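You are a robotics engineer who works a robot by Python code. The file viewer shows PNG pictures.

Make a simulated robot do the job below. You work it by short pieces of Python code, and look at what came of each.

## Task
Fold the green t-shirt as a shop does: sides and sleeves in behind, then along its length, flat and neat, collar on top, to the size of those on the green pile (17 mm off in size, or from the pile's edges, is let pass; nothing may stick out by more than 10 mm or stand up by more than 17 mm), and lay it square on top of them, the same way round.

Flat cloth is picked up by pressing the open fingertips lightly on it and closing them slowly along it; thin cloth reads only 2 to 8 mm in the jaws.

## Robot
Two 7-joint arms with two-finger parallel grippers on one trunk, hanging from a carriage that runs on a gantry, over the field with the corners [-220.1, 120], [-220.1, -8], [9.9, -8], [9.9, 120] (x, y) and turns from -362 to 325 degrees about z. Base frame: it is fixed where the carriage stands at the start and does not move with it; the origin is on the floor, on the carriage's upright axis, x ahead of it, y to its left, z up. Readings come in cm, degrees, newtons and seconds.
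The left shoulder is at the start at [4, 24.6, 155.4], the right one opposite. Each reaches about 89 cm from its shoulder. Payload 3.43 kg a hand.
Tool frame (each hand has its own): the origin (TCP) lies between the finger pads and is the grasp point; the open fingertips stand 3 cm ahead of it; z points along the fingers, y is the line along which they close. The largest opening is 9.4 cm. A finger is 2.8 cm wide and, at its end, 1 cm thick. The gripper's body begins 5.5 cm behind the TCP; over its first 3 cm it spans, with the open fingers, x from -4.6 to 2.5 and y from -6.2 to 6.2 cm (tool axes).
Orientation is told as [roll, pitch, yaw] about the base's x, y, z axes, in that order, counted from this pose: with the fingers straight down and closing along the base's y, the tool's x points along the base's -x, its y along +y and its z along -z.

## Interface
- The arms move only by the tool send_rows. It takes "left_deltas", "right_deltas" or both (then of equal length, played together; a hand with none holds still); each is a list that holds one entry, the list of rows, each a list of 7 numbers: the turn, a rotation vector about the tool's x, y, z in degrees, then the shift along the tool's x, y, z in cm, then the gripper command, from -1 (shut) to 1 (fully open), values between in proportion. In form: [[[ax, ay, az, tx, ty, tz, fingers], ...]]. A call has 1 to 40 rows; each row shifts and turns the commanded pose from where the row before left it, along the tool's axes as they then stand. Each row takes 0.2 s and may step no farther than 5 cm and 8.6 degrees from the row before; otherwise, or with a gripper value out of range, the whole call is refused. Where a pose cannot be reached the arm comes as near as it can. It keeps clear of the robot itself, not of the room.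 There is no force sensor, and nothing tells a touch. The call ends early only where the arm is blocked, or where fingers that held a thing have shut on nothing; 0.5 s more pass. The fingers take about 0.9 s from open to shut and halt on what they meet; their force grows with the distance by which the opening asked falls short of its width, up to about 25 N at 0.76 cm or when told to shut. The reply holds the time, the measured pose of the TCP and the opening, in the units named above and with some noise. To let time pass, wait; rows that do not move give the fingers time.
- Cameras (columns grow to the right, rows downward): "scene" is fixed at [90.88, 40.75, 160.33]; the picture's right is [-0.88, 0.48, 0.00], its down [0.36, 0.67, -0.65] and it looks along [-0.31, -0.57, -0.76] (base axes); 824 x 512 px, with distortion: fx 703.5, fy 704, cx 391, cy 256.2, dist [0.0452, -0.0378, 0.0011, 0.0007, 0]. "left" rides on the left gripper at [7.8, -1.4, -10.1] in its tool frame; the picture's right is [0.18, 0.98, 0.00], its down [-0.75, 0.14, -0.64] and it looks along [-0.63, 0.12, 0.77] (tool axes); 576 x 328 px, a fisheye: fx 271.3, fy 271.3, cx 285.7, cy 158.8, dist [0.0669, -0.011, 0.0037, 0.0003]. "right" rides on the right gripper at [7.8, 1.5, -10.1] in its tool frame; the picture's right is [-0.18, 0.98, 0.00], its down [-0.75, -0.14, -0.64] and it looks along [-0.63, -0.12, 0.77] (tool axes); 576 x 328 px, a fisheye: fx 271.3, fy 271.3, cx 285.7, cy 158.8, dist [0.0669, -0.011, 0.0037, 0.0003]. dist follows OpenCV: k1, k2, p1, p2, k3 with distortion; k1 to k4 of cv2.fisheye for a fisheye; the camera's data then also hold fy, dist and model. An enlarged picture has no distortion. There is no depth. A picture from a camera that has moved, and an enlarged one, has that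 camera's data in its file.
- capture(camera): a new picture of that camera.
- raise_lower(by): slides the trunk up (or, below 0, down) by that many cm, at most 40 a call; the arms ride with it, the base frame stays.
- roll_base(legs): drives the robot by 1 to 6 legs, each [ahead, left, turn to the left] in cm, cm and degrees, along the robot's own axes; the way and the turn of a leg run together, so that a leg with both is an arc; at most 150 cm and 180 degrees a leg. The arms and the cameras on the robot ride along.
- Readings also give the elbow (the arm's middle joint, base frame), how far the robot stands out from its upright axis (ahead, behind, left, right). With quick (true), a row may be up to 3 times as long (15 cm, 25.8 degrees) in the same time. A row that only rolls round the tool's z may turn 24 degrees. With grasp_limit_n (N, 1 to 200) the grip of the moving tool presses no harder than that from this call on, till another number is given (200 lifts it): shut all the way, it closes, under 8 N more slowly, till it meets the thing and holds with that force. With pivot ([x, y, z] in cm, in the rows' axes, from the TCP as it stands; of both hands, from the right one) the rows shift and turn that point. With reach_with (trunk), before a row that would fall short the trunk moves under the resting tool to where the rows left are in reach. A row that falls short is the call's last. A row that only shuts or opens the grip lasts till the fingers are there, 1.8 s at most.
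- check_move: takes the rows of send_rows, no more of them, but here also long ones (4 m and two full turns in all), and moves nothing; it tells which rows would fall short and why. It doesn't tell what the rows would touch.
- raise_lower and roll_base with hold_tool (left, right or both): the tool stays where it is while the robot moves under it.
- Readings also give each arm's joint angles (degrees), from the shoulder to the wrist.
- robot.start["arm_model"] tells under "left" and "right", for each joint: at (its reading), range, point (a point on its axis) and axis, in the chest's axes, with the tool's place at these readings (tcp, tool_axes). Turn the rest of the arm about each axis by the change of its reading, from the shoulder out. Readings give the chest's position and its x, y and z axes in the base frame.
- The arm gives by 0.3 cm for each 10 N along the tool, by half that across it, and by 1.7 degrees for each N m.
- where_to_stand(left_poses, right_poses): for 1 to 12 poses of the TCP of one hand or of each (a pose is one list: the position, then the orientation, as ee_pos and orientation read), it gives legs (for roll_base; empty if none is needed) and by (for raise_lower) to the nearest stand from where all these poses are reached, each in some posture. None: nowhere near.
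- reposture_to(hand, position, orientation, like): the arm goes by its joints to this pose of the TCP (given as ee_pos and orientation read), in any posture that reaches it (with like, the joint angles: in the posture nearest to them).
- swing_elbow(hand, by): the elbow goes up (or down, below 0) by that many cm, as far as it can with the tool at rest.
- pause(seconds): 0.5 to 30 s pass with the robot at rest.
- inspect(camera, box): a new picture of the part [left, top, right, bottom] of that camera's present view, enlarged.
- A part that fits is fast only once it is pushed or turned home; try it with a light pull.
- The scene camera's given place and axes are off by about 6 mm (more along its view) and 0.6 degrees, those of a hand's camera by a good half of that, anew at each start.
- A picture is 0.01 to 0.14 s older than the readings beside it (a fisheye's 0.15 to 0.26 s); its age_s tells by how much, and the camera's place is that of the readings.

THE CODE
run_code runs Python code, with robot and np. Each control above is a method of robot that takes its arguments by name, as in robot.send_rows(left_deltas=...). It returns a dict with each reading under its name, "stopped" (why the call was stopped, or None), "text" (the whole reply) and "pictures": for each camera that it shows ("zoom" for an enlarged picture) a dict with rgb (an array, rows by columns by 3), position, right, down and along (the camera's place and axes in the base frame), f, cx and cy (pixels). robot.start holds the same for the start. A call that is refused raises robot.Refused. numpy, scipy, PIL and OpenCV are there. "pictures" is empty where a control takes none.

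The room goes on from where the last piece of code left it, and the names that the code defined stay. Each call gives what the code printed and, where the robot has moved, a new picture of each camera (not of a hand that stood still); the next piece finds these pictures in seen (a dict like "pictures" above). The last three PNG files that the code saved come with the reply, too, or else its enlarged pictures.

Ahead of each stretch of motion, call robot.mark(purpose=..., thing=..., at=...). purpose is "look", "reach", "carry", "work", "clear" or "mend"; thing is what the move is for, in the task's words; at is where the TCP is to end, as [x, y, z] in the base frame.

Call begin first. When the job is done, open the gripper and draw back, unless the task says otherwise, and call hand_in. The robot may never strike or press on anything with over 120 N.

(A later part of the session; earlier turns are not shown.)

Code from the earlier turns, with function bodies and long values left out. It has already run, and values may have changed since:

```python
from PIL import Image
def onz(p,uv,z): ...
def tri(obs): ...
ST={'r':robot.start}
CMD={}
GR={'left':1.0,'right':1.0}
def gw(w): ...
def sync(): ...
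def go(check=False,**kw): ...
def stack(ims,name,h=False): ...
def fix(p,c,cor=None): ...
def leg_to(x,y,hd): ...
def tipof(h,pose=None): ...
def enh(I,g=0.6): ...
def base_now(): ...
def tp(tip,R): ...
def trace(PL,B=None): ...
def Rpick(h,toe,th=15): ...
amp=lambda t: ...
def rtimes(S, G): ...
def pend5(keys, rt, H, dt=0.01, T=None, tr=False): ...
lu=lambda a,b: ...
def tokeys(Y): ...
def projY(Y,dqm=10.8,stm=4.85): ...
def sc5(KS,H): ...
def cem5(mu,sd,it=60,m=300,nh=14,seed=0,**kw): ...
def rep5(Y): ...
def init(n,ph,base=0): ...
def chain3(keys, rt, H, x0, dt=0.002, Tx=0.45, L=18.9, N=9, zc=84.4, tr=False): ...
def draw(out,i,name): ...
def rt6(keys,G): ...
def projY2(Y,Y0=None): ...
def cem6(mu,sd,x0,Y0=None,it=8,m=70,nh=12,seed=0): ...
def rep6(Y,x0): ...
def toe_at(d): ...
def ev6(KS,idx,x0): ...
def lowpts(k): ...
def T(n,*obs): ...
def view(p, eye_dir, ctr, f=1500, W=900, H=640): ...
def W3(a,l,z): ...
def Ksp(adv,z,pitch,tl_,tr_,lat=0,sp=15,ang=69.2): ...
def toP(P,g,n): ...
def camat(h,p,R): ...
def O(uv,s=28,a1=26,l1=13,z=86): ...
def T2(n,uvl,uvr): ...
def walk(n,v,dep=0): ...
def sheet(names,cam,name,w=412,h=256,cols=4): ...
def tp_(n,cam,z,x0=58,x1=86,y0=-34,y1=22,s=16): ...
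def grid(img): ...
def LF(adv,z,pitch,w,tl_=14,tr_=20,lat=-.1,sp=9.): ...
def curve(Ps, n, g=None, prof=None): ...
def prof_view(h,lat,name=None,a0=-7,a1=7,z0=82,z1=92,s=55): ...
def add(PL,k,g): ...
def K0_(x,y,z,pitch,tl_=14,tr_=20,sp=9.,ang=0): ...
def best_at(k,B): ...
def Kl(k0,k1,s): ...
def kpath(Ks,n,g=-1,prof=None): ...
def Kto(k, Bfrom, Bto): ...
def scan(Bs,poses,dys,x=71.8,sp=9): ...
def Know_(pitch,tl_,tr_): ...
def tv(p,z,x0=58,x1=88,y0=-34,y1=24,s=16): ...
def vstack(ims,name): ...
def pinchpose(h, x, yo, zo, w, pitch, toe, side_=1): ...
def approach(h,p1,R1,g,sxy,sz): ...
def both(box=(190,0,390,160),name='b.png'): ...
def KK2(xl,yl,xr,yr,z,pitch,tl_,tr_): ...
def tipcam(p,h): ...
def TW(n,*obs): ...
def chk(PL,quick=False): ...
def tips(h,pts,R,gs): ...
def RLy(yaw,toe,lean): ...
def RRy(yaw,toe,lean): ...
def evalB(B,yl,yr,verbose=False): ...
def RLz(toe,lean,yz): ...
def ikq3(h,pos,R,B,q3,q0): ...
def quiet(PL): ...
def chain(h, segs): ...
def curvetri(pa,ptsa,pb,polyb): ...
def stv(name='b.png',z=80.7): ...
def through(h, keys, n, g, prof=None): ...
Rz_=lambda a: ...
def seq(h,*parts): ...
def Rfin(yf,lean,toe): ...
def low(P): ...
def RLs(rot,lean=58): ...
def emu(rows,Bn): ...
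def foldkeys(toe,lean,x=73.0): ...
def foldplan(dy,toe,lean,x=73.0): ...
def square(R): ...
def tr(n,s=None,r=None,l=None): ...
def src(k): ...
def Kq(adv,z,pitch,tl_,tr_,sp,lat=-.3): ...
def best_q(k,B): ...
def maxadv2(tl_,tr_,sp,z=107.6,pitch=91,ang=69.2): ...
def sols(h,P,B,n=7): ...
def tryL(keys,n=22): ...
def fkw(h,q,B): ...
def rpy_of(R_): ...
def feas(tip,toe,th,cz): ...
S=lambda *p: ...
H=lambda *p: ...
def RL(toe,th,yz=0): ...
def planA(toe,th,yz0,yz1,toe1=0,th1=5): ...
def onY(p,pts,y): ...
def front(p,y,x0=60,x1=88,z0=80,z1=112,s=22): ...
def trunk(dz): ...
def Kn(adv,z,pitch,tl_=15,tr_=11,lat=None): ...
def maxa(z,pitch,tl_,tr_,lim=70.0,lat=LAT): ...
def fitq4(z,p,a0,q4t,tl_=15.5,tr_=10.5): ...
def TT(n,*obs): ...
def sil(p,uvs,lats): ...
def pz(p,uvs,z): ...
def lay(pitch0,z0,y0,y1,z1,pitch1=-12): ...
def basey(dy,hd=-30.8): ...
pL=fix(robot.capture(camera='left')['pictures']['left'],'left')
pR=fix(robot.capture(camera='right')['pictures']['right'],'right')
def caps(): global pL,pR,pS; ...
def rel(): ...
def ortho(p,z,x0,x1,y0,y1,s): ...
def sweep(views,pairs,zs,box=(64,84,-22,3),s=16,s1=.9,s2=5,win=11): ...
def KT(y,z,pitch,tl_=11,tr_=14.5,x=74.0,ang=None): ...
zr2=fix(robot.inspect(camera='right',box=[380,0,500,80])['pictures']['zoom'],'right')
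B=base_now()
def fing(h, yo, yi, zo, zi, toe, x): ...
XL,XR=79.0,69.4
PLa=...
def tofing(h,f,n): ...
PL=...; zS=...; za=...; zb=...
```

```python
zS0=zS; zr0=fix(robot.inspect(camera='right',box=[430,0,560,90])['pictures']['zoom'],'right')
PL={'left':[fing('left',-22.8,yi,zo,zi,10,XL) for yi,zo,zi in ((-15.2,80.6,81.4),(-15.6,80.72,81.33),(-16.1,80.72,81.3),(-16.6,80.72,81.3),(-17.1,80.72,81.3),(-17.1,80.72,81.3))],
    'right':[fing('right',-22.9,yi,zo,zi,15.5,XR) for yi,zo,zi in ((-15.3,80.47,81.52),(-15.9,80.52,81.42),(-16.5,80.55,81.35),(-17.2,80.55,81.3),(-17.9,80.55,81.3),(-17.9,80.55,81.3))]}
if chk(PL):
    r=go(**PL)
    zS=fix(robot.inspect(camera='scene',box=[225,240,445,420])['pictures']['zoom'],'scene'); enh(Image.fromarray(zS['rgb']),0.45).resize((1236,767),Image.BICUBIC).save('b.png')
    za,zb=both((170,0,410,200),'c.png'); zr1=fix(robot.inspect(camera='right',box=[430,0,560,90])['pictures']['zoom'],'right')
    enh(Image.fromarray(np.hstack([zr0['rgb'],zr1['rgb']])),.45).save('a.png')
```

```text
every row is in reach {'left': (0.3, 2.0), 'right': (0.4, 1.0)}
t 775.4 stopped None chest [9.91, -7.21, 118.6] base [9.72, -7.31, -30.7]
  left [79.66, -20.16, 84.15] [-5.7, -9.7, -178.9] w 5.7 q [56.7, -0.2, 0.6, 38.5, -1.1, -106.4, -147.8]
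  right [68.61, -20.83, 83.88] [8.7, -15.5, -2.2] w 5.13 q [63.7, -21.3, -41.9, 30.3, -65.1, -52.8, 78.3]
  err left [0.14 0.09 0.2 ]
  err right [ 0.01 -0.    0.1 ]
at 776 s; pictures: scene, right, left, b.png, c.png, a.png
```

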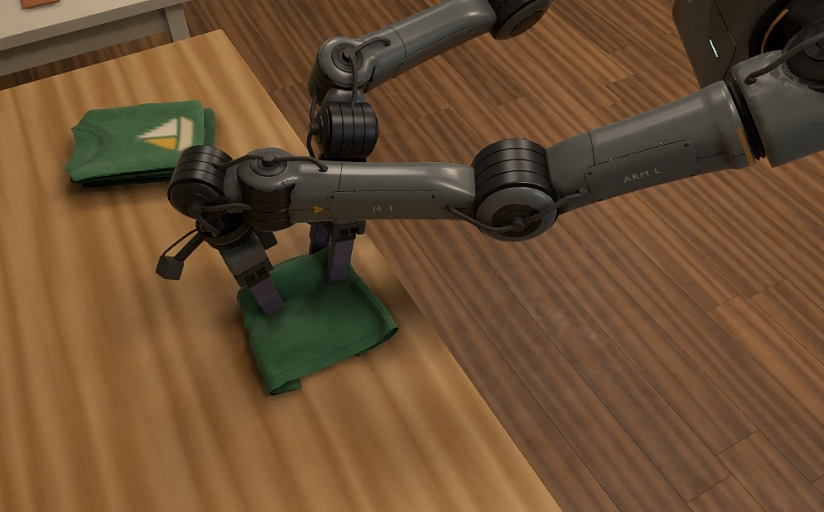

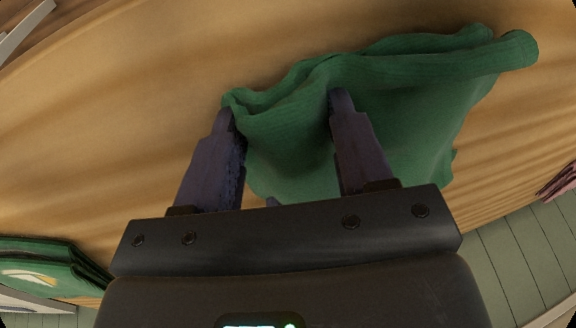

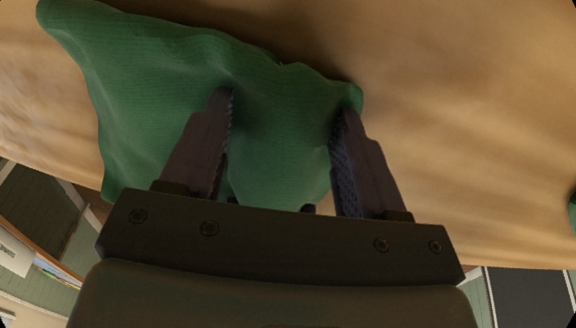

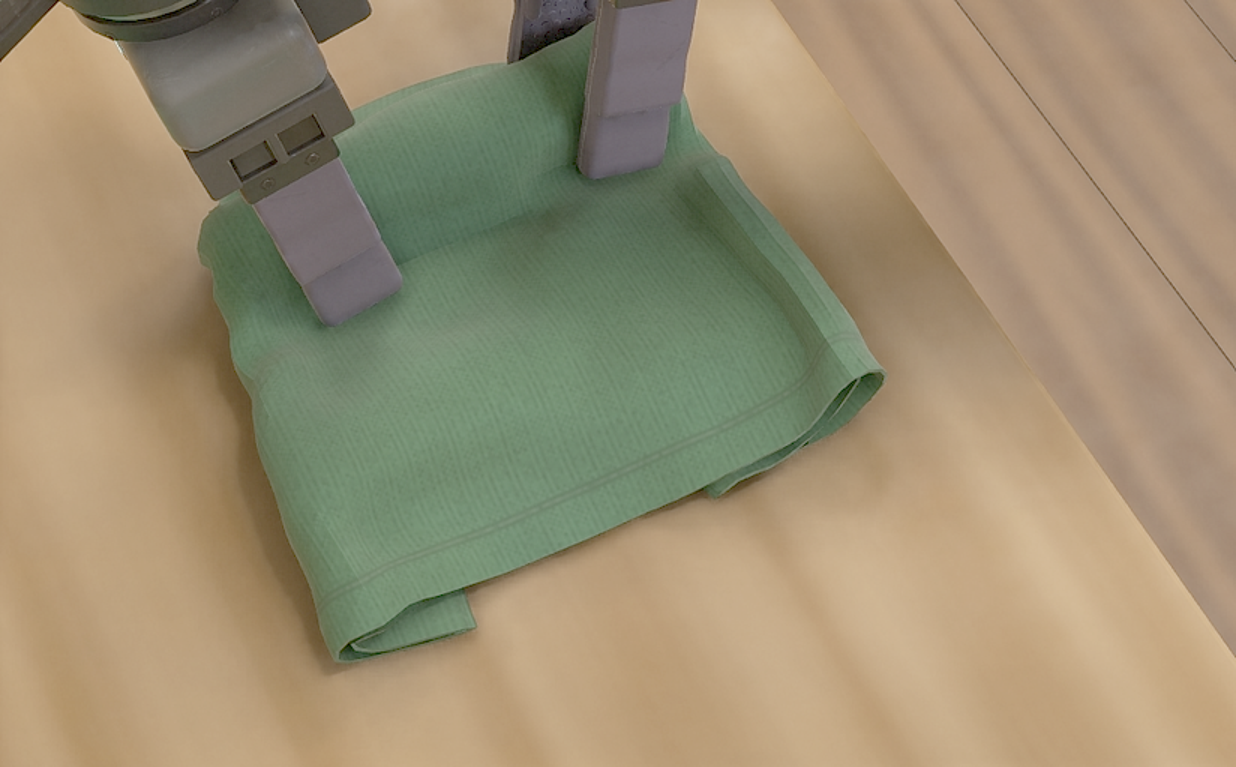

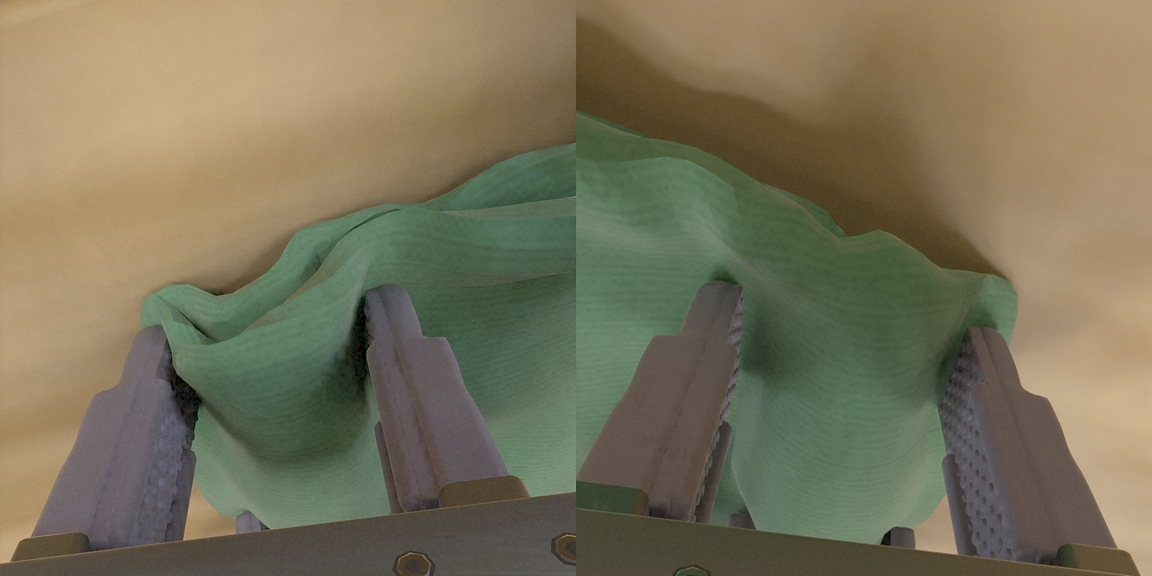

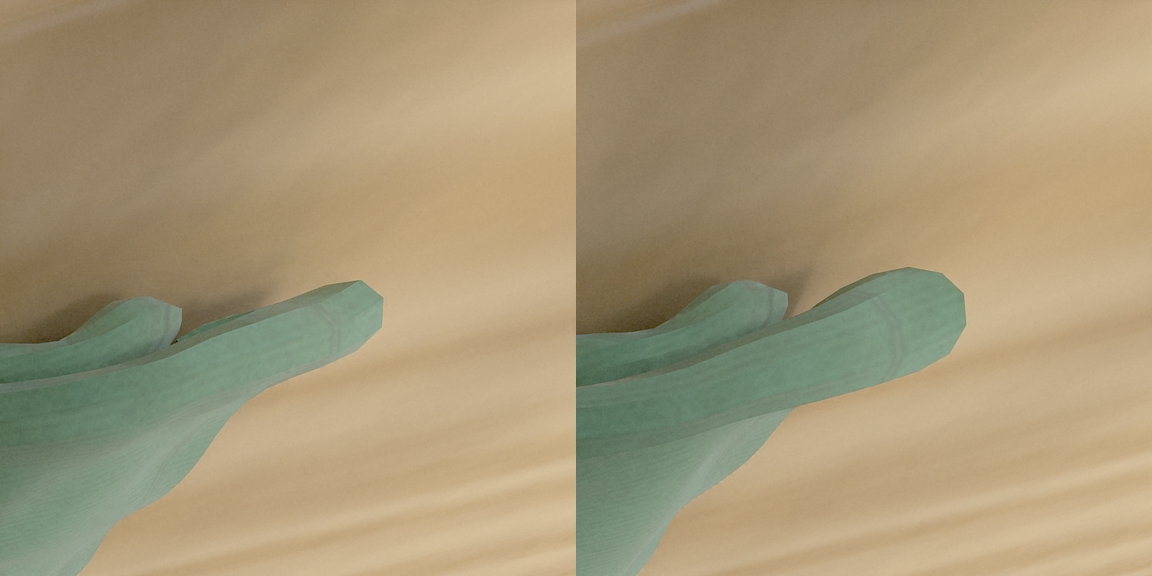

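```python
for z in (80.8,81.5):
    print(z,'sh before',onz(zr0,(181,308),z)[0].round(2),'after',onz(zr1,(787-576,292),z)[0].round(2))
print('hem near before',tri([(zr0,(383,300)),(zS0,S(904,461))]),'after',tri([(zr1,(965-576,305)),(zS,S(885,375))]))
for nm,a,b in (('far corner',(343,697),(338,662)),('mid',(620,593),(600,537)),('far flap',(486,652),(477,628))):
    print(nm,onz(zS0,S(*a),80.4)[0].round(2),onz(zS,S(*b),80.4)[0].round(2))
print('near flap',onz(zS,S(718,497),80.3)[0].round(2))
```

```text
80.8 sh before [66.77 -6.08 80.8 ] after [66.53 -6.72 80.8 ]
81.5 sh before [66.25 -6.87 81.5 ] after [66.01 -7.57 81.5 ]
hem near before (array([67.04, -2.29, 82.16]), [0.0, 0.0]) after (array([66.33, -4.81, 83.11]), [0.02, 0.02])
far corner [85.15 -4.16 80.4 ] [84.83 -5.32 80.4 ]
mid [76.39 -3.34 80.4 ] [76.06 -5.42 80.4 ]
far flap [80.8  -3.47 80.4 ] [80.71 -4.35 80.4 ]
near flap [72.19 -4.99 80.3 ]
at 776 s; pictures: none, as the robot has not moved
```

```python
PL={'left':tofing('left',fing('left',-22.7,-17.5,81.85,82.8,10.5,79.6),4),'right':tofing('right',fing('right',-23.0,-18.0,81.9,82.9,15.5,70.05),4)}
if chk(PL):
    r=go(**PL)
    B=base_now(); r=robot.roll_base(legs=[leg_to(9.88,-7.85,-33.0)]); ST['r']=r; sync(); print(r['stopped'],base_now(),tipof('left').round(2),tipof('right').round(2))
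    zS=fix(robot.inspect(camera='scene',box=[215,230,435,410])['pictures']['zoom'],'scene'); enh(Image.fromarray(zS['rgb']),0.45).resize((1236,767),Image.BICUBIC).save('b.png')
    za,zb=both((170,0,410,200),'c.png'); caps(); stack([tv(pL,81.3,60,88,-30,2,22),tv(pR,81.3,60,88,-30,2,22)],'a.png',True)
```

```text
every row is in reach {'left': (0.5, 1.6), 'right': (0.6, 1.0)}
t 777.6 stopped None chest [9.86, -7.23, 118.6] base [9.72, -7.3, -30.7]
  left [80.13, -20.61, 85.29] [-10.4, -10.0, -178.2] w 5.34 q [63.4, -0.2, -3.3, 27.6, -1.1, -105.0, -146.0]
  right [69.19, -21.04, 85.21] [11.3, -15.3, -2.9] w 5.04 q [65.9, -22.0, -38.8, 26.9, -65.5, -51.3, 76.8]
  err left [-0.02  0.02  0.06]
  err right [-0.06  0.03 -0.02]
None (9.94, -7.65, -33.3, 118.6) [ 79.13 -23.23  82.39] [ 69.55 -23.22  82.39]
at 779 s; pictures: scene, right, left, b.png, c.png, a.png
```

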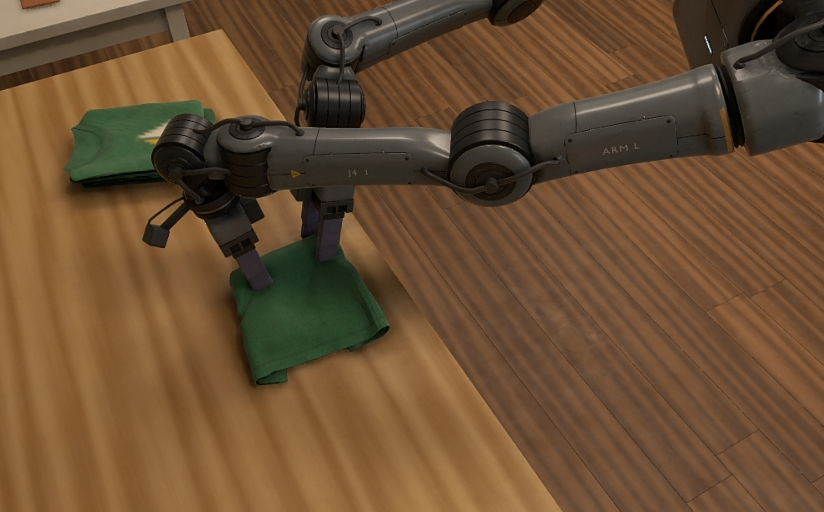

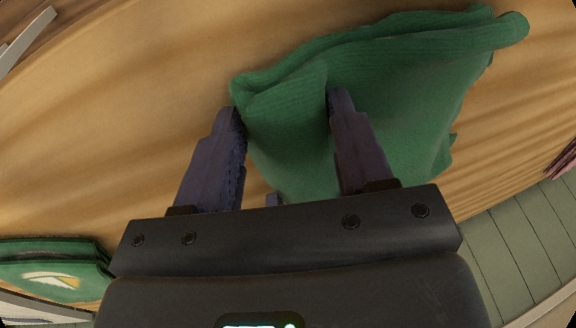

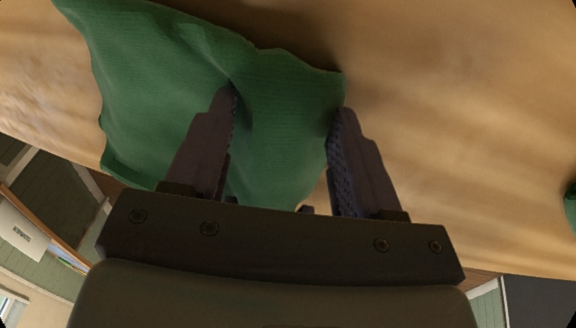

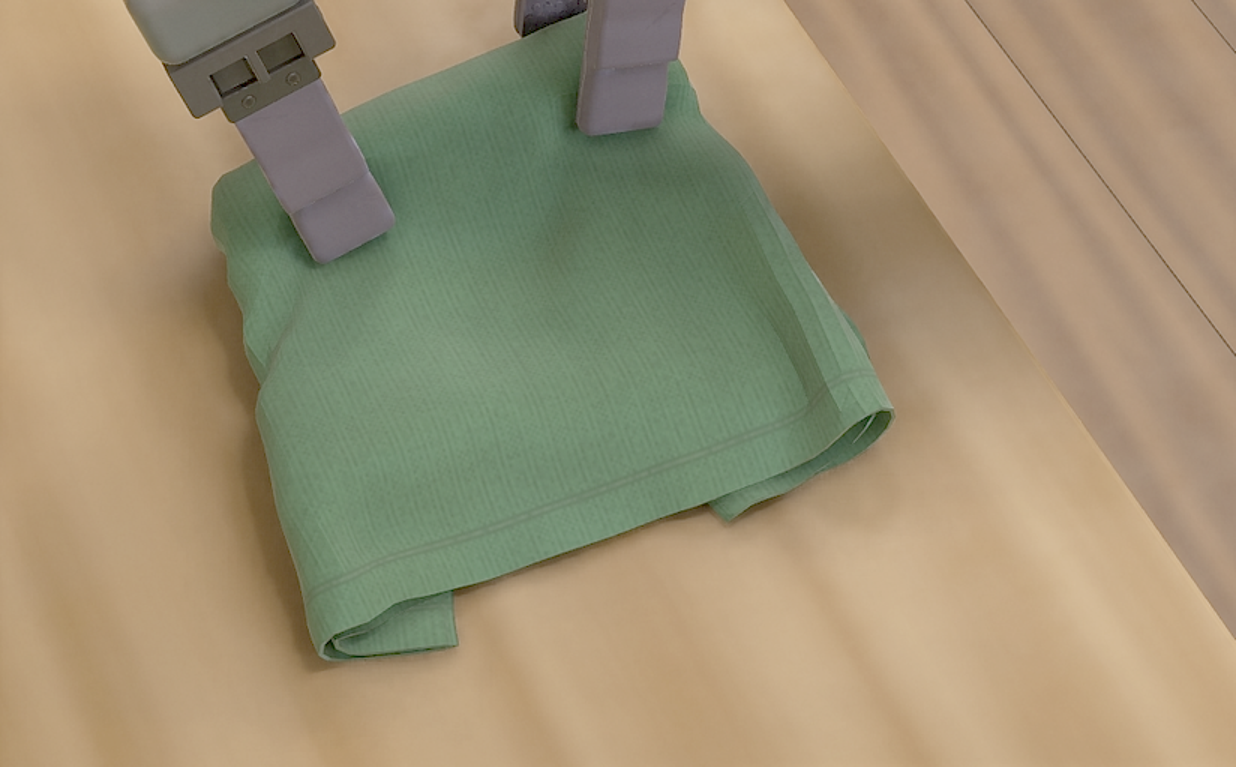

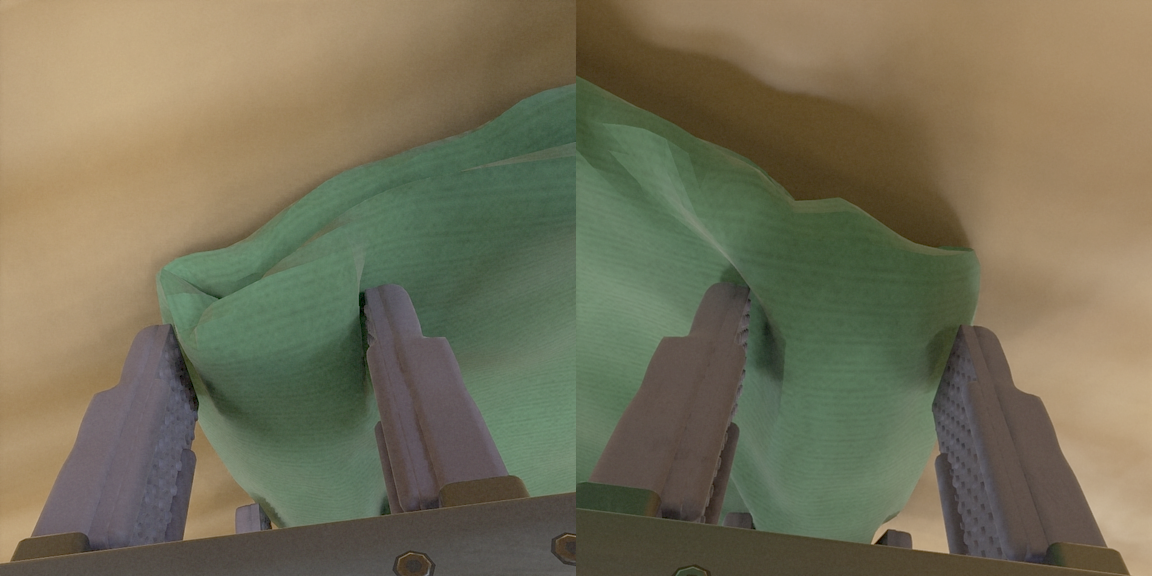

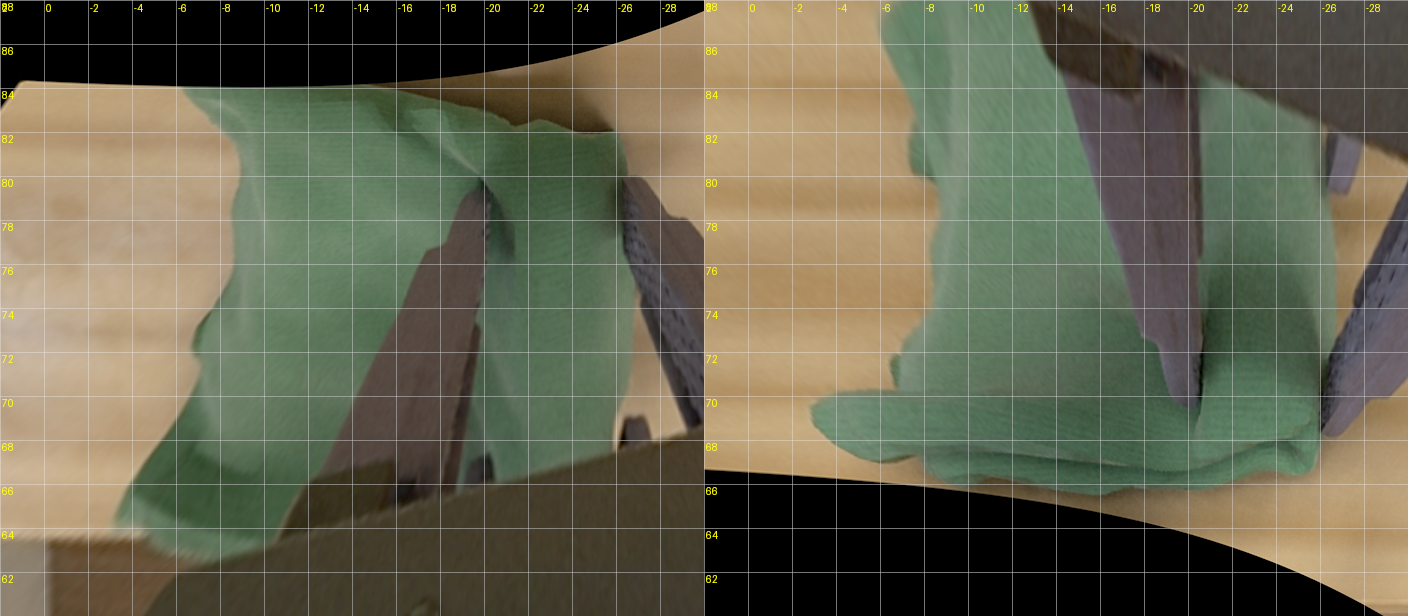

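```python
zr1=fix(robot.inspect(camera='right',box=[420,0,550,90])['pictures']['zoom'],'right'); enh(Image.fromarray(zr1['rgb']),.45).resize((1152,1152),Image.BICUBIC).save('a.png')
for nm,b in (('far corner',(326,659)),('mid',(600,541)),('x79',(453,590)),('x72',(705,505)),('far flap',(456,646)),('near flap',(729,520))):
    print(nm,onz(zS,S(*b),80.4)[0].round(2),onz(zS,S(*b),81.2)[0].round(2))
print(tri([(zS,S(893,411)),(pR,(528,24))]))
print('hem edge');curvetri(pL,[(95,80),(103,110),(101,125),(106,135)],zS,[S(*p) for p in [(335,640),(410,601),(453,590),(600,541),(705,505),(790,470),(850,430)]])
print(tipof('left'),tipof('right'),ST['r']['left_joint angles'],ST['r']['right_joint angles'])
```

```text
far corner [85.69 -7.57 80.4 ] [85.75 -7.09 81.2 ]
mid [76.62 -7.33 80.4 ] [76.78 -6.84 81.2 ]
x79 [81.35 -7.93 80.4 ] [81.46 -7.44 81.2 ]
x72 [73.16 -6.92 80.4 ] [73.35 -6.44 81.2 ]
far flap [82.05 -6.07 80.4 ] [82.15 -5.6  81.2 ]
near flap [72.75 -6.06 80.4 ] [72.94 -5.59 81.2 ]
(array([67.11, -5.76, 82.81]), [0.08, 0.08])
hem edge
(95, 80) [76.76 -7.37 80.36] [0.0, 0.0] [397. 362.]
(103, 110) [73.39 -6.97 80.37] [0.01, 0.01] [465. 338.]
(101, 125) [71.91 -6.54 80.93] [0.0, 0.0] [497. 326.]
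(106, 135) [70.51 -6.53 80.85] [0.01, 0.01] [523. 315.]
[ 79.13140706 -23.23487866  82.39411357] [ 69.54655031 -23.21979943  82.3934165 ] [63.4, -0.2, -3.3, 27.6, -1.1, -105.0, -146.0] [66.0, -22.1, -38.8, 26.7, -65.4, -51.2, 76.7]
at 779 s; pictures: a.png
```

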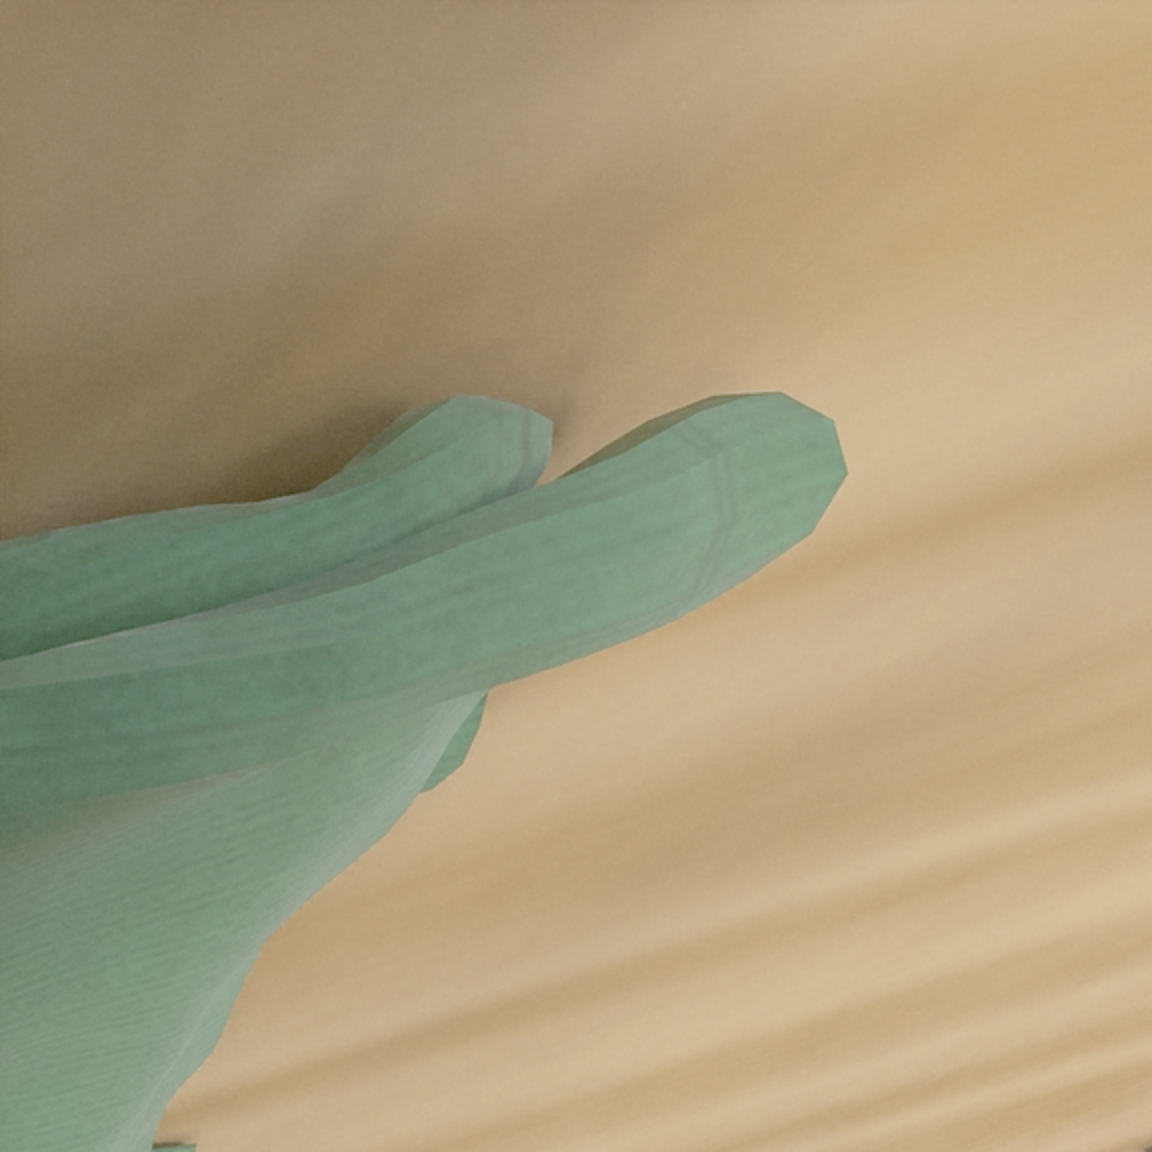

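```python
for z in (80.8,81.5,82.2): print(z,'shoulder',onz(zr1,[H(552,425),H(455,396),H(300,495),H(0,540)],z)[:,:2].round(2).tolist())
zS2=fix(robot.inspect(camera='scene',box=[235,340,325,400])['pictures']['zoom'],'scene'); enh(Image.fromarray(zS2['rgb']),0.4).resize((1236,767),Image.BICUBIC).save('b.png')
stack([tv(zS,80.3,62,88,-30,-2,26),tv(zS,82,62,88,-30,-2,26)],'a.png',True)
```

```text
80.8 shoulder [[66.97, -7.4], [66.17, -9.02], [66.71, -10.62], [65.94, -14.51]]
81.5 shoulder [[66.48, -8.29], [65.72, -9.82], [66.24, -11.32], [65.51, -15.0]]
82.2 shoulder [[65.99, -9.17], [65.28, -10.61], [65.76, -12.03], [65.08, -15.5]]
at 779 s; pictures: b.png, a.png
```

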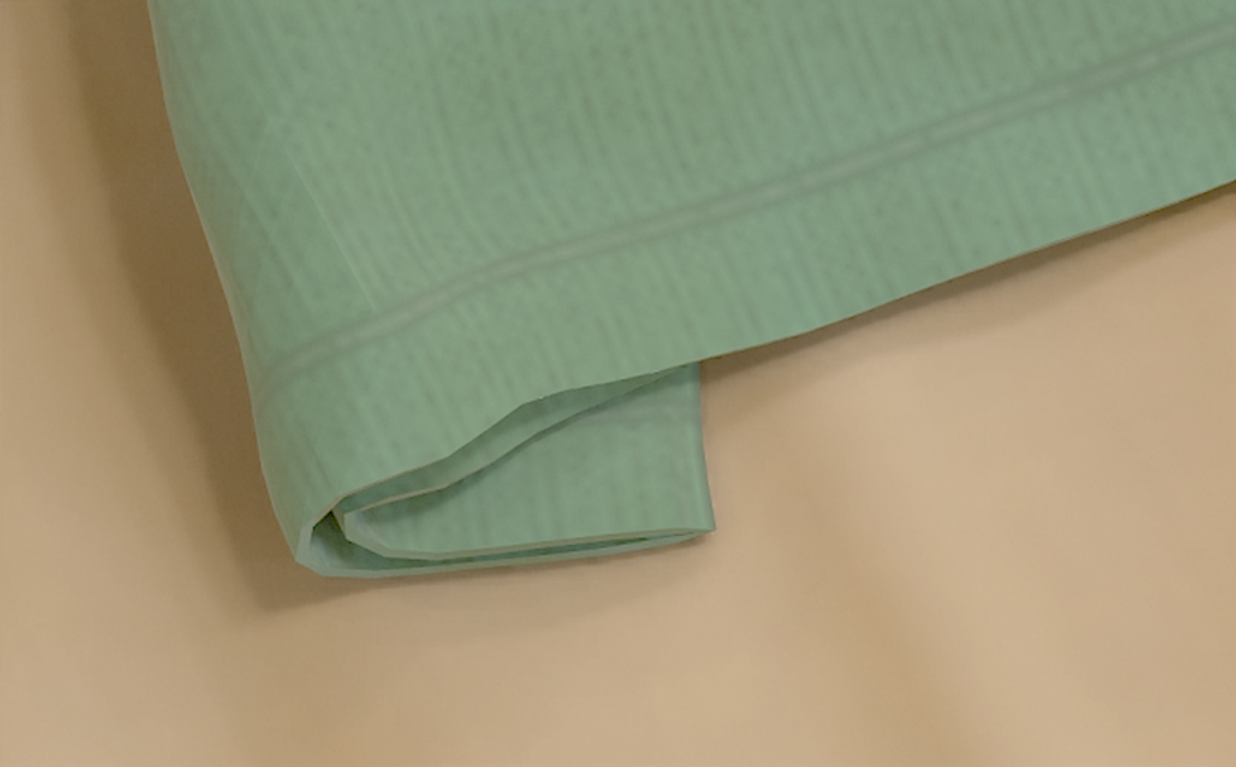

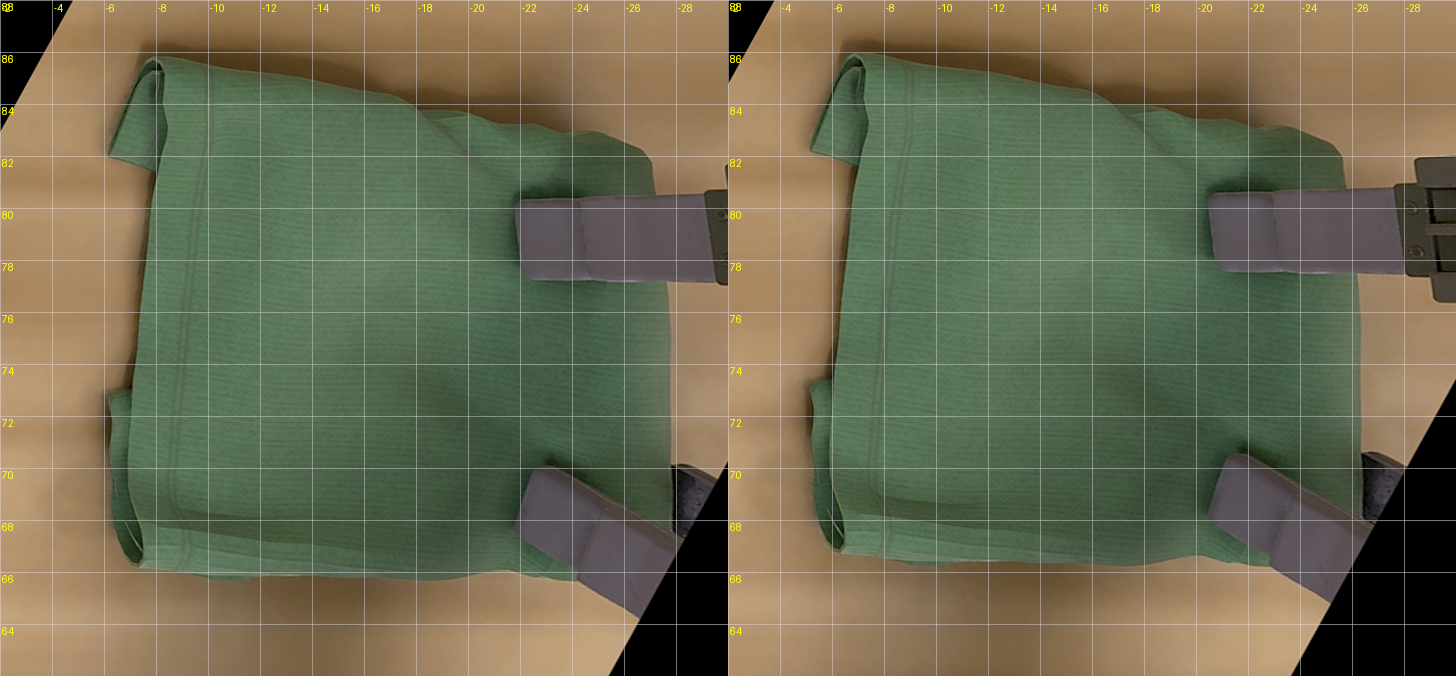

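```python
robot.mark(purpose='mend',thing='far flap of the green t-shirt (slide it inward)',at=[83.0,-6.4,83.1])
Rg=Rz_(-1)@Rpick('right',15.5,12); Rd=RL(-4,0); print(Rd[:,2],CMD['left'][1][:,0],Rd[:,0])
tl0,tr0=tipof('left'),tipof('right')
PL={'left':through('left',[(tl0+[0,.2,2.4],CMD['left'][1]),((80.5,-18,87.0),RL(6,7)),((82.6,-9.0,86.0),RL(-2,2)),((83.2,-6.35,82.2),Rd)],20,-1),
    'right':through('right',[(tr0+[0,-.2,1.5],CMD['right'][1]),((69.4,-24.05,83.6),Rg),((69.4,-24.05,80.95),Rg)],20,gw(4.6))}
PL['left']=[(p,R_,g if i>=2 else GR['left']) for i,(p,R_,g) in enumerate(PL['left'])]
if chk(PL):
    _=trace(PL); r=go(**PL)
    zS=fix(robot.inspect(camera='scene',box=[215,230,435,410])['pictures']['zoom'],'scene'); enh(Image.fromarray(zS['rgb']),0.45).resize((1236,767),Image.BICUBIC).save('b.png')
    za,zb=both((170,0,410,200),'c.png'); caps(); tv(pL,80.3,76,90,-14,0,40).save('a.png')
```

```text
[ 0.06975647  0.         -0.99756405] [ 0.98478375 -0.0068752  -0.17364818] [0.99756253 0.00174533 0.06975637]
left hand would fall short: row 7, 8, 10 (row 7: joint 6 at its end (1 is at the shoulder); short by 0.8 cm and 1.0 degrees; another posture of the arm reaches the last pose; with reach_with the robot looks for a place from which the rows are in reach) {'left': (1.5, 1.5), 'right': (0.4, 0.5)}
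at 779 s; pictures: scene
```

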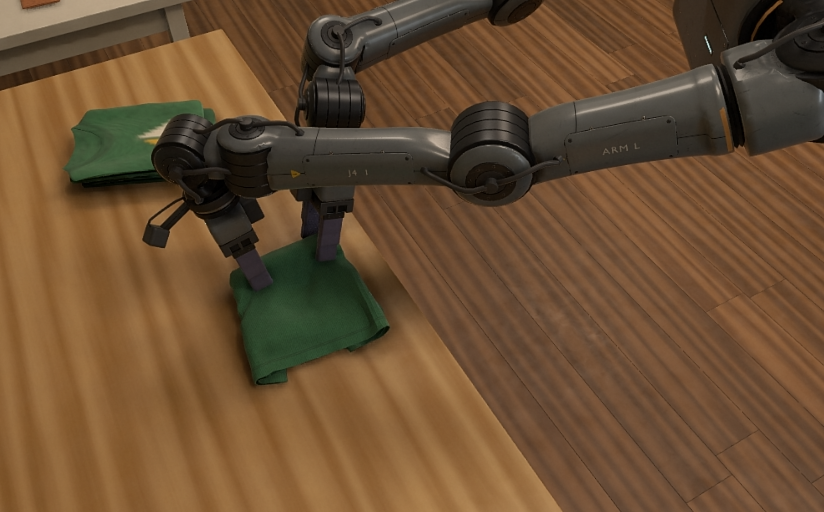

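```python
ok=False
for toe in (-5,-8,-11):
    Rd=RL(toe,0)
    for mids in ([(tl0+[0,.2,2.2],RL(7,8)),((80.6,-19.5,86.0),RL(0,4)),((82.7,-9.5,85.6),RL(toe,0))],[(tl0+[0.2,.2,2.2],RL(4,7)),((80.8,-19.5,85.8),RL(-4,2)),((82.7,-9.5,85.3),RL(toe-2,0))]):
        rows=through('left',mids+[((83.2,-6.35,82.2),Rd)],20,-1)
        PL['left']=[(p,R_,g if i>=3 else GR['left']) for i,(p,R_,g) in enumerate(rows)]
        t=quiet(PL); print(toe,t)
        if 'every row' in t: ok=True;break
    if ok: break
if ok and chk(PL):
    _=trace(PL); r=go(**PL)
    zS=fix(robot.inspect(camera='scene',box=[215,230,435,410])['pictures']['zoom'],'scene'); enh(Image.fromarray(zS['rgb']),0.45).resize((1236,767),Image.BICUBIC).save('b.png')
    za,zb=both((170,0,410,200),'c.png'); caps(); tv(pL,80.3,76,90,-14,0,40).save('a.png')
```

```text
-5 every row is in reach
every row is in reach {'left': (1.4, 2.1), 'right': (0.4, 0.5)}
[(1.6, 0.17), (1.4, 0.17), (3.6, 0.17), (4.3, 0.17), (4.7, 0.15), (4.1, 0.13), (5.1, 0.33), (6.1, 0.92), (6.2, 1.47), (7.4, 1.96), (8.0, 2.39), (9.7, 2.73), (10.0, 2.97), (11.1, 3.09), (9.9, 0.71), (10.0, 0.44), (11.8, 0.08), (12.1, 0), (12.3, 0), (12.3, 0)]
{'left': array([  35.,   10.,   12.,   76.,   -0., -108., -162.]), 'right': array([ 67., -22., -41.,  23., -64., -46.,  74.])}
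t 784.1 stopped None chest [9.91, -7.67, 118.6] base [9.87, -7.79, -33.3]
  left [82.91, -6.38, 85.12] [0.2, 5.0, -179.8] w 0.0 q [35.6, 8.9, 14.7, 75.8, -9.0, -107.6, -155.5]
  right [68.6, -24.64, 83.86] [12.5, -15.2, -4.4] w 4.5 q [65.3, -21.3, -38.6, 25.3, -63.9, -49.2, 73.0]
  err left [-0.03 -0.03 -0.07]
  err right [ 0.01 -0.    0.08]
at 784 s; pictures: scene, right, left, b.png, c.png, a.png
```

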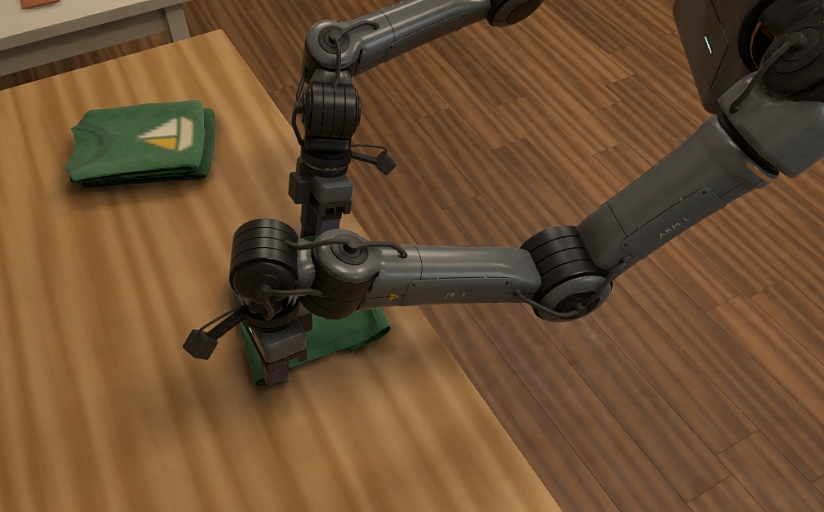

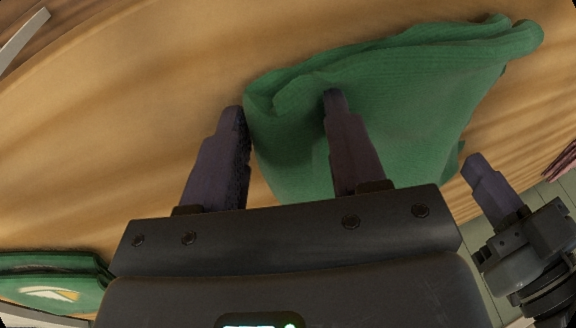

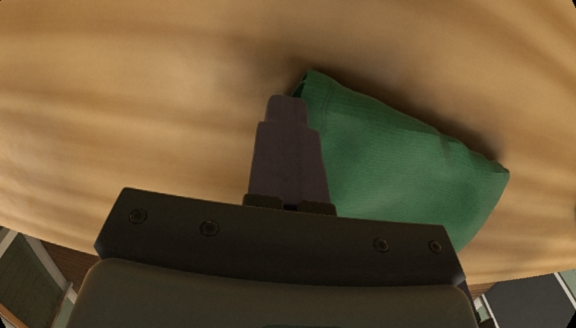

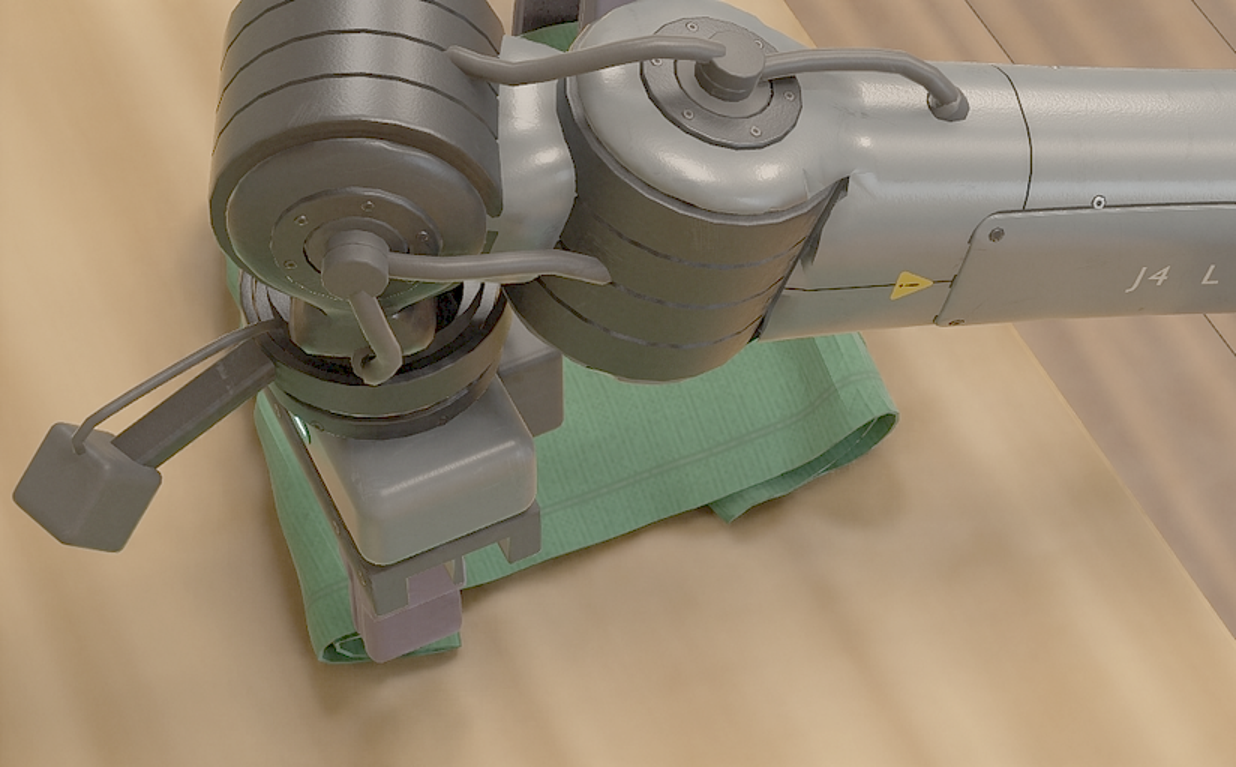

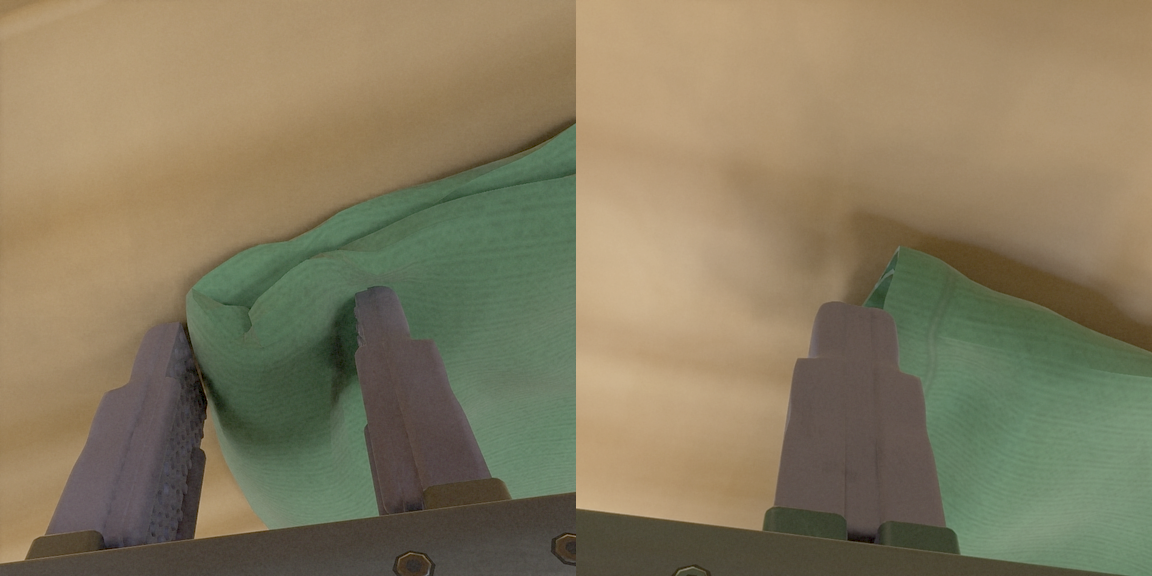

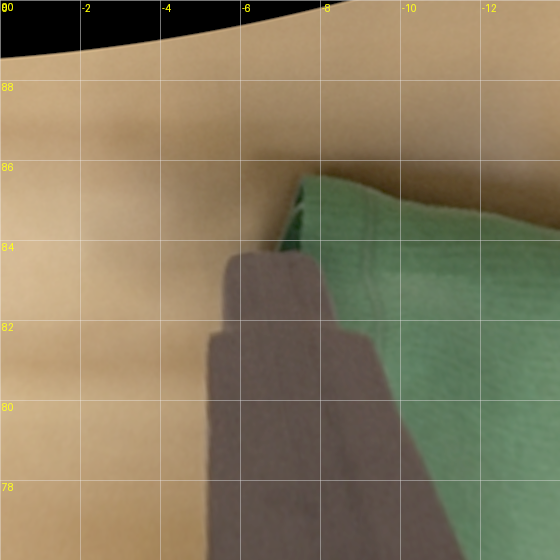

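```python
rows=seq('left',lambda:through('left',[((83.3,-6.25,80.22),RL(-5,0))],5,-1),lambda:through('left',[((81.0,-6.2,80.26),RL(-7,0))],6,-1))
if chk({'left':rows}):
    r=go(left=rows)
    zS=fix(robot.inspect(camera='scene',box=[235,300,405,410])['pictures']['zoom'],'scene'); enh(Image.fromarray(zS['rgb']),0.45).resize((1236,767),Image.BICUBIC).save('b.png')
    caps(); tv(pL,80.6,74,90,-28,0,30).save('a.png')
```

```text
every row is in reach {'left': (0.7, 0.5)}
t 786.6 stopped None chest [9.94, -7.67, 118.6] base [9.87, -7.79, -33.3]
  left [80.66, -6.25, 83.3] [0.0, 6.9, -179.6] w 0.0 q [29.9, 7.7, 14.3, 82.0, -9.6, -106.4, -153.9]
  right [68.62, -24.66, 83.86] [12.5, -15.2, -4.5] w 4.5 q [65.3, -21.3, -38.5, 25.3, -64.0, -49.2, 73.0]
  err left [ 0.03 -0.05  0.06]
at 787 s; pictures: scene, left, b.png, a.png
```

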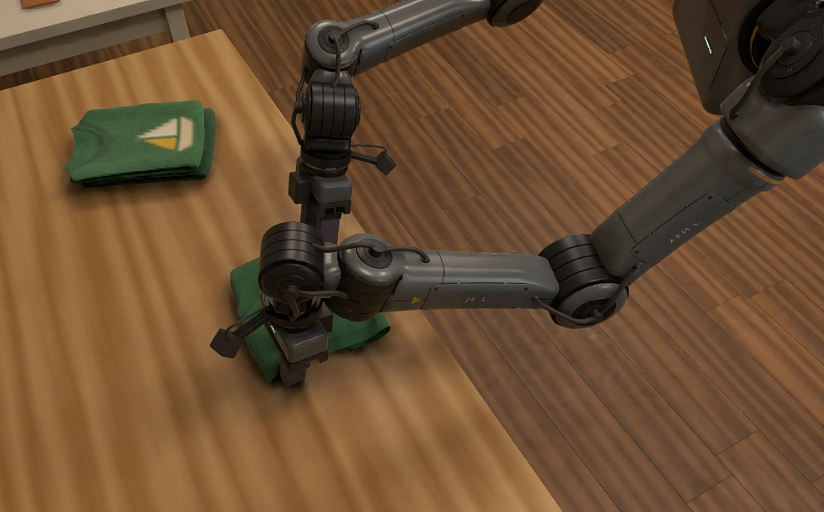

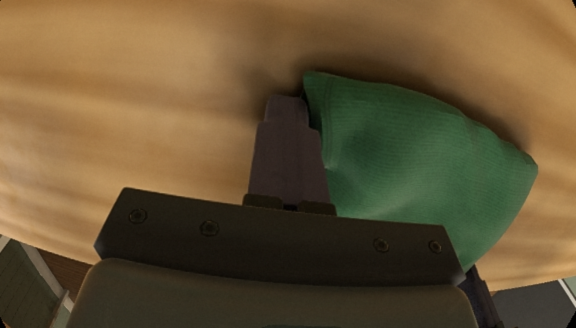

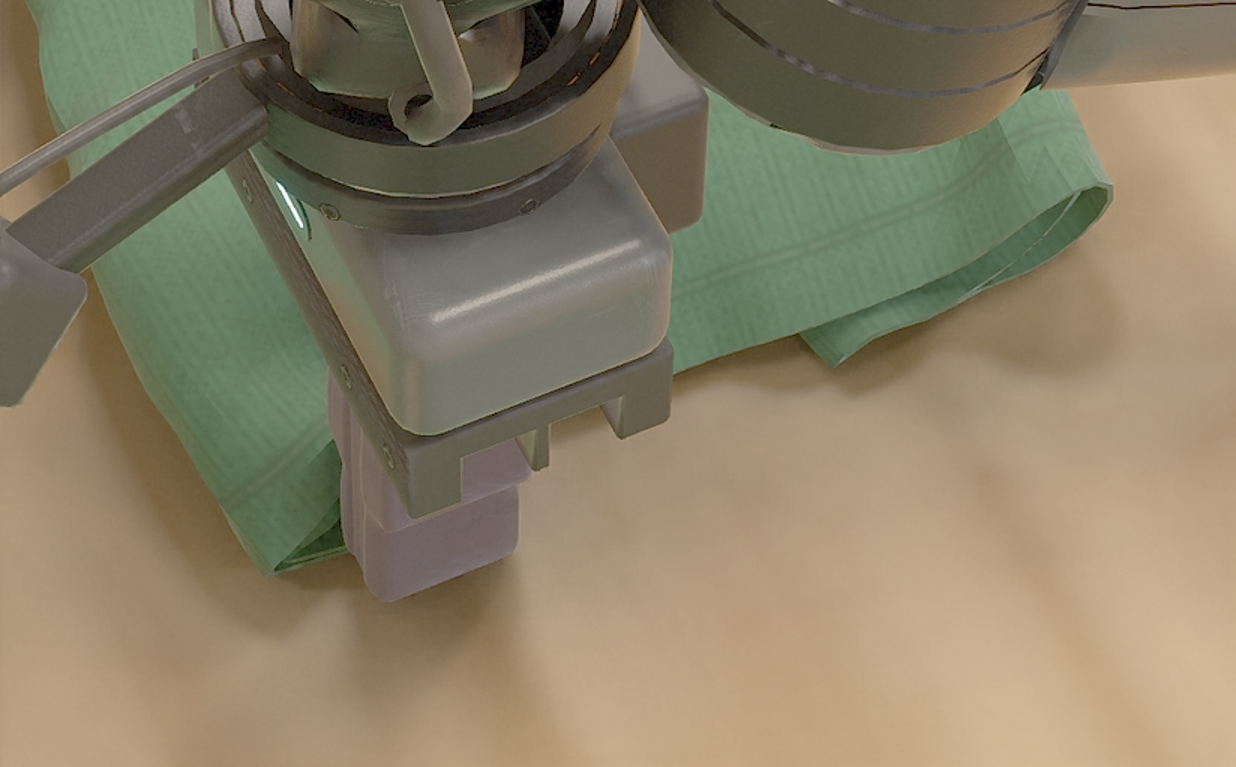

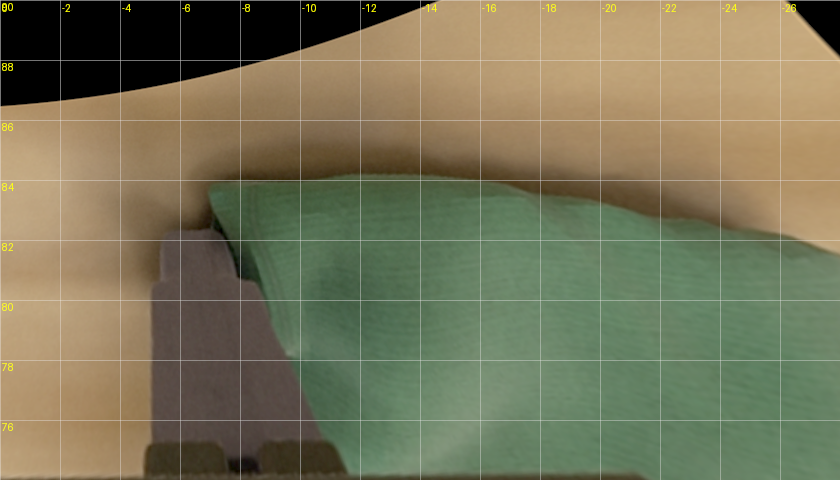

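```python
rows=seq('left',lambda:through('left',[((78.9,-6.15,80.3),RL(-9,0))],6,-1),lambda:through('left',[((78.9,-5.9,81.5),RL(-9,0)),((79.2,-5.6,84.0),RL(-9,0)),((79.6,-7.0,86.8),RL(-10,0))],8,gw(2)))
rows=[(p,R_,g if i>=10 else -1) for i,(p,R_,g) in enumerate(rows)]
if chk({'left':rows}):
    r=go(left=rows)
    zS=fix(robot.inspect(camera='scene',box=[225,280,405,410])['pictures']['zoom'],'scene'); enh(Image.fromarray(zS['rgb']),0.45).resize((1236,767),Image.BICUBIC).save('b.png')
    caps(); stack([tv(pL,81,66,90,-28,0,26),tv(zS,81,66,90,-28,0,26)],'a.png',True)
```

```text
every row is in reach {'left': (1.2, 0.5)}
t 790.2 stopped None chest [9.93, -7.68, 118.6] base [9.87, -7.79, -33.3]
  left [78.96, -7.02, 89.63] [0.3, 9.7, -179.9] w 2.01 q [30.8, 6.4, 13.7, 91.7, -10.8, -114.1, -152.7]
  right [68.63, -24.67, 83.86] [12.5, -15.3, -4.4] w 4.5 q [65.3, -21.2, -38.6, 25.3, -63.9, -49.2, 72.9]
  err left [-0.12 -0.02 -0.12]
at 790 s; pictures: scene, left, b.png, a.png
```

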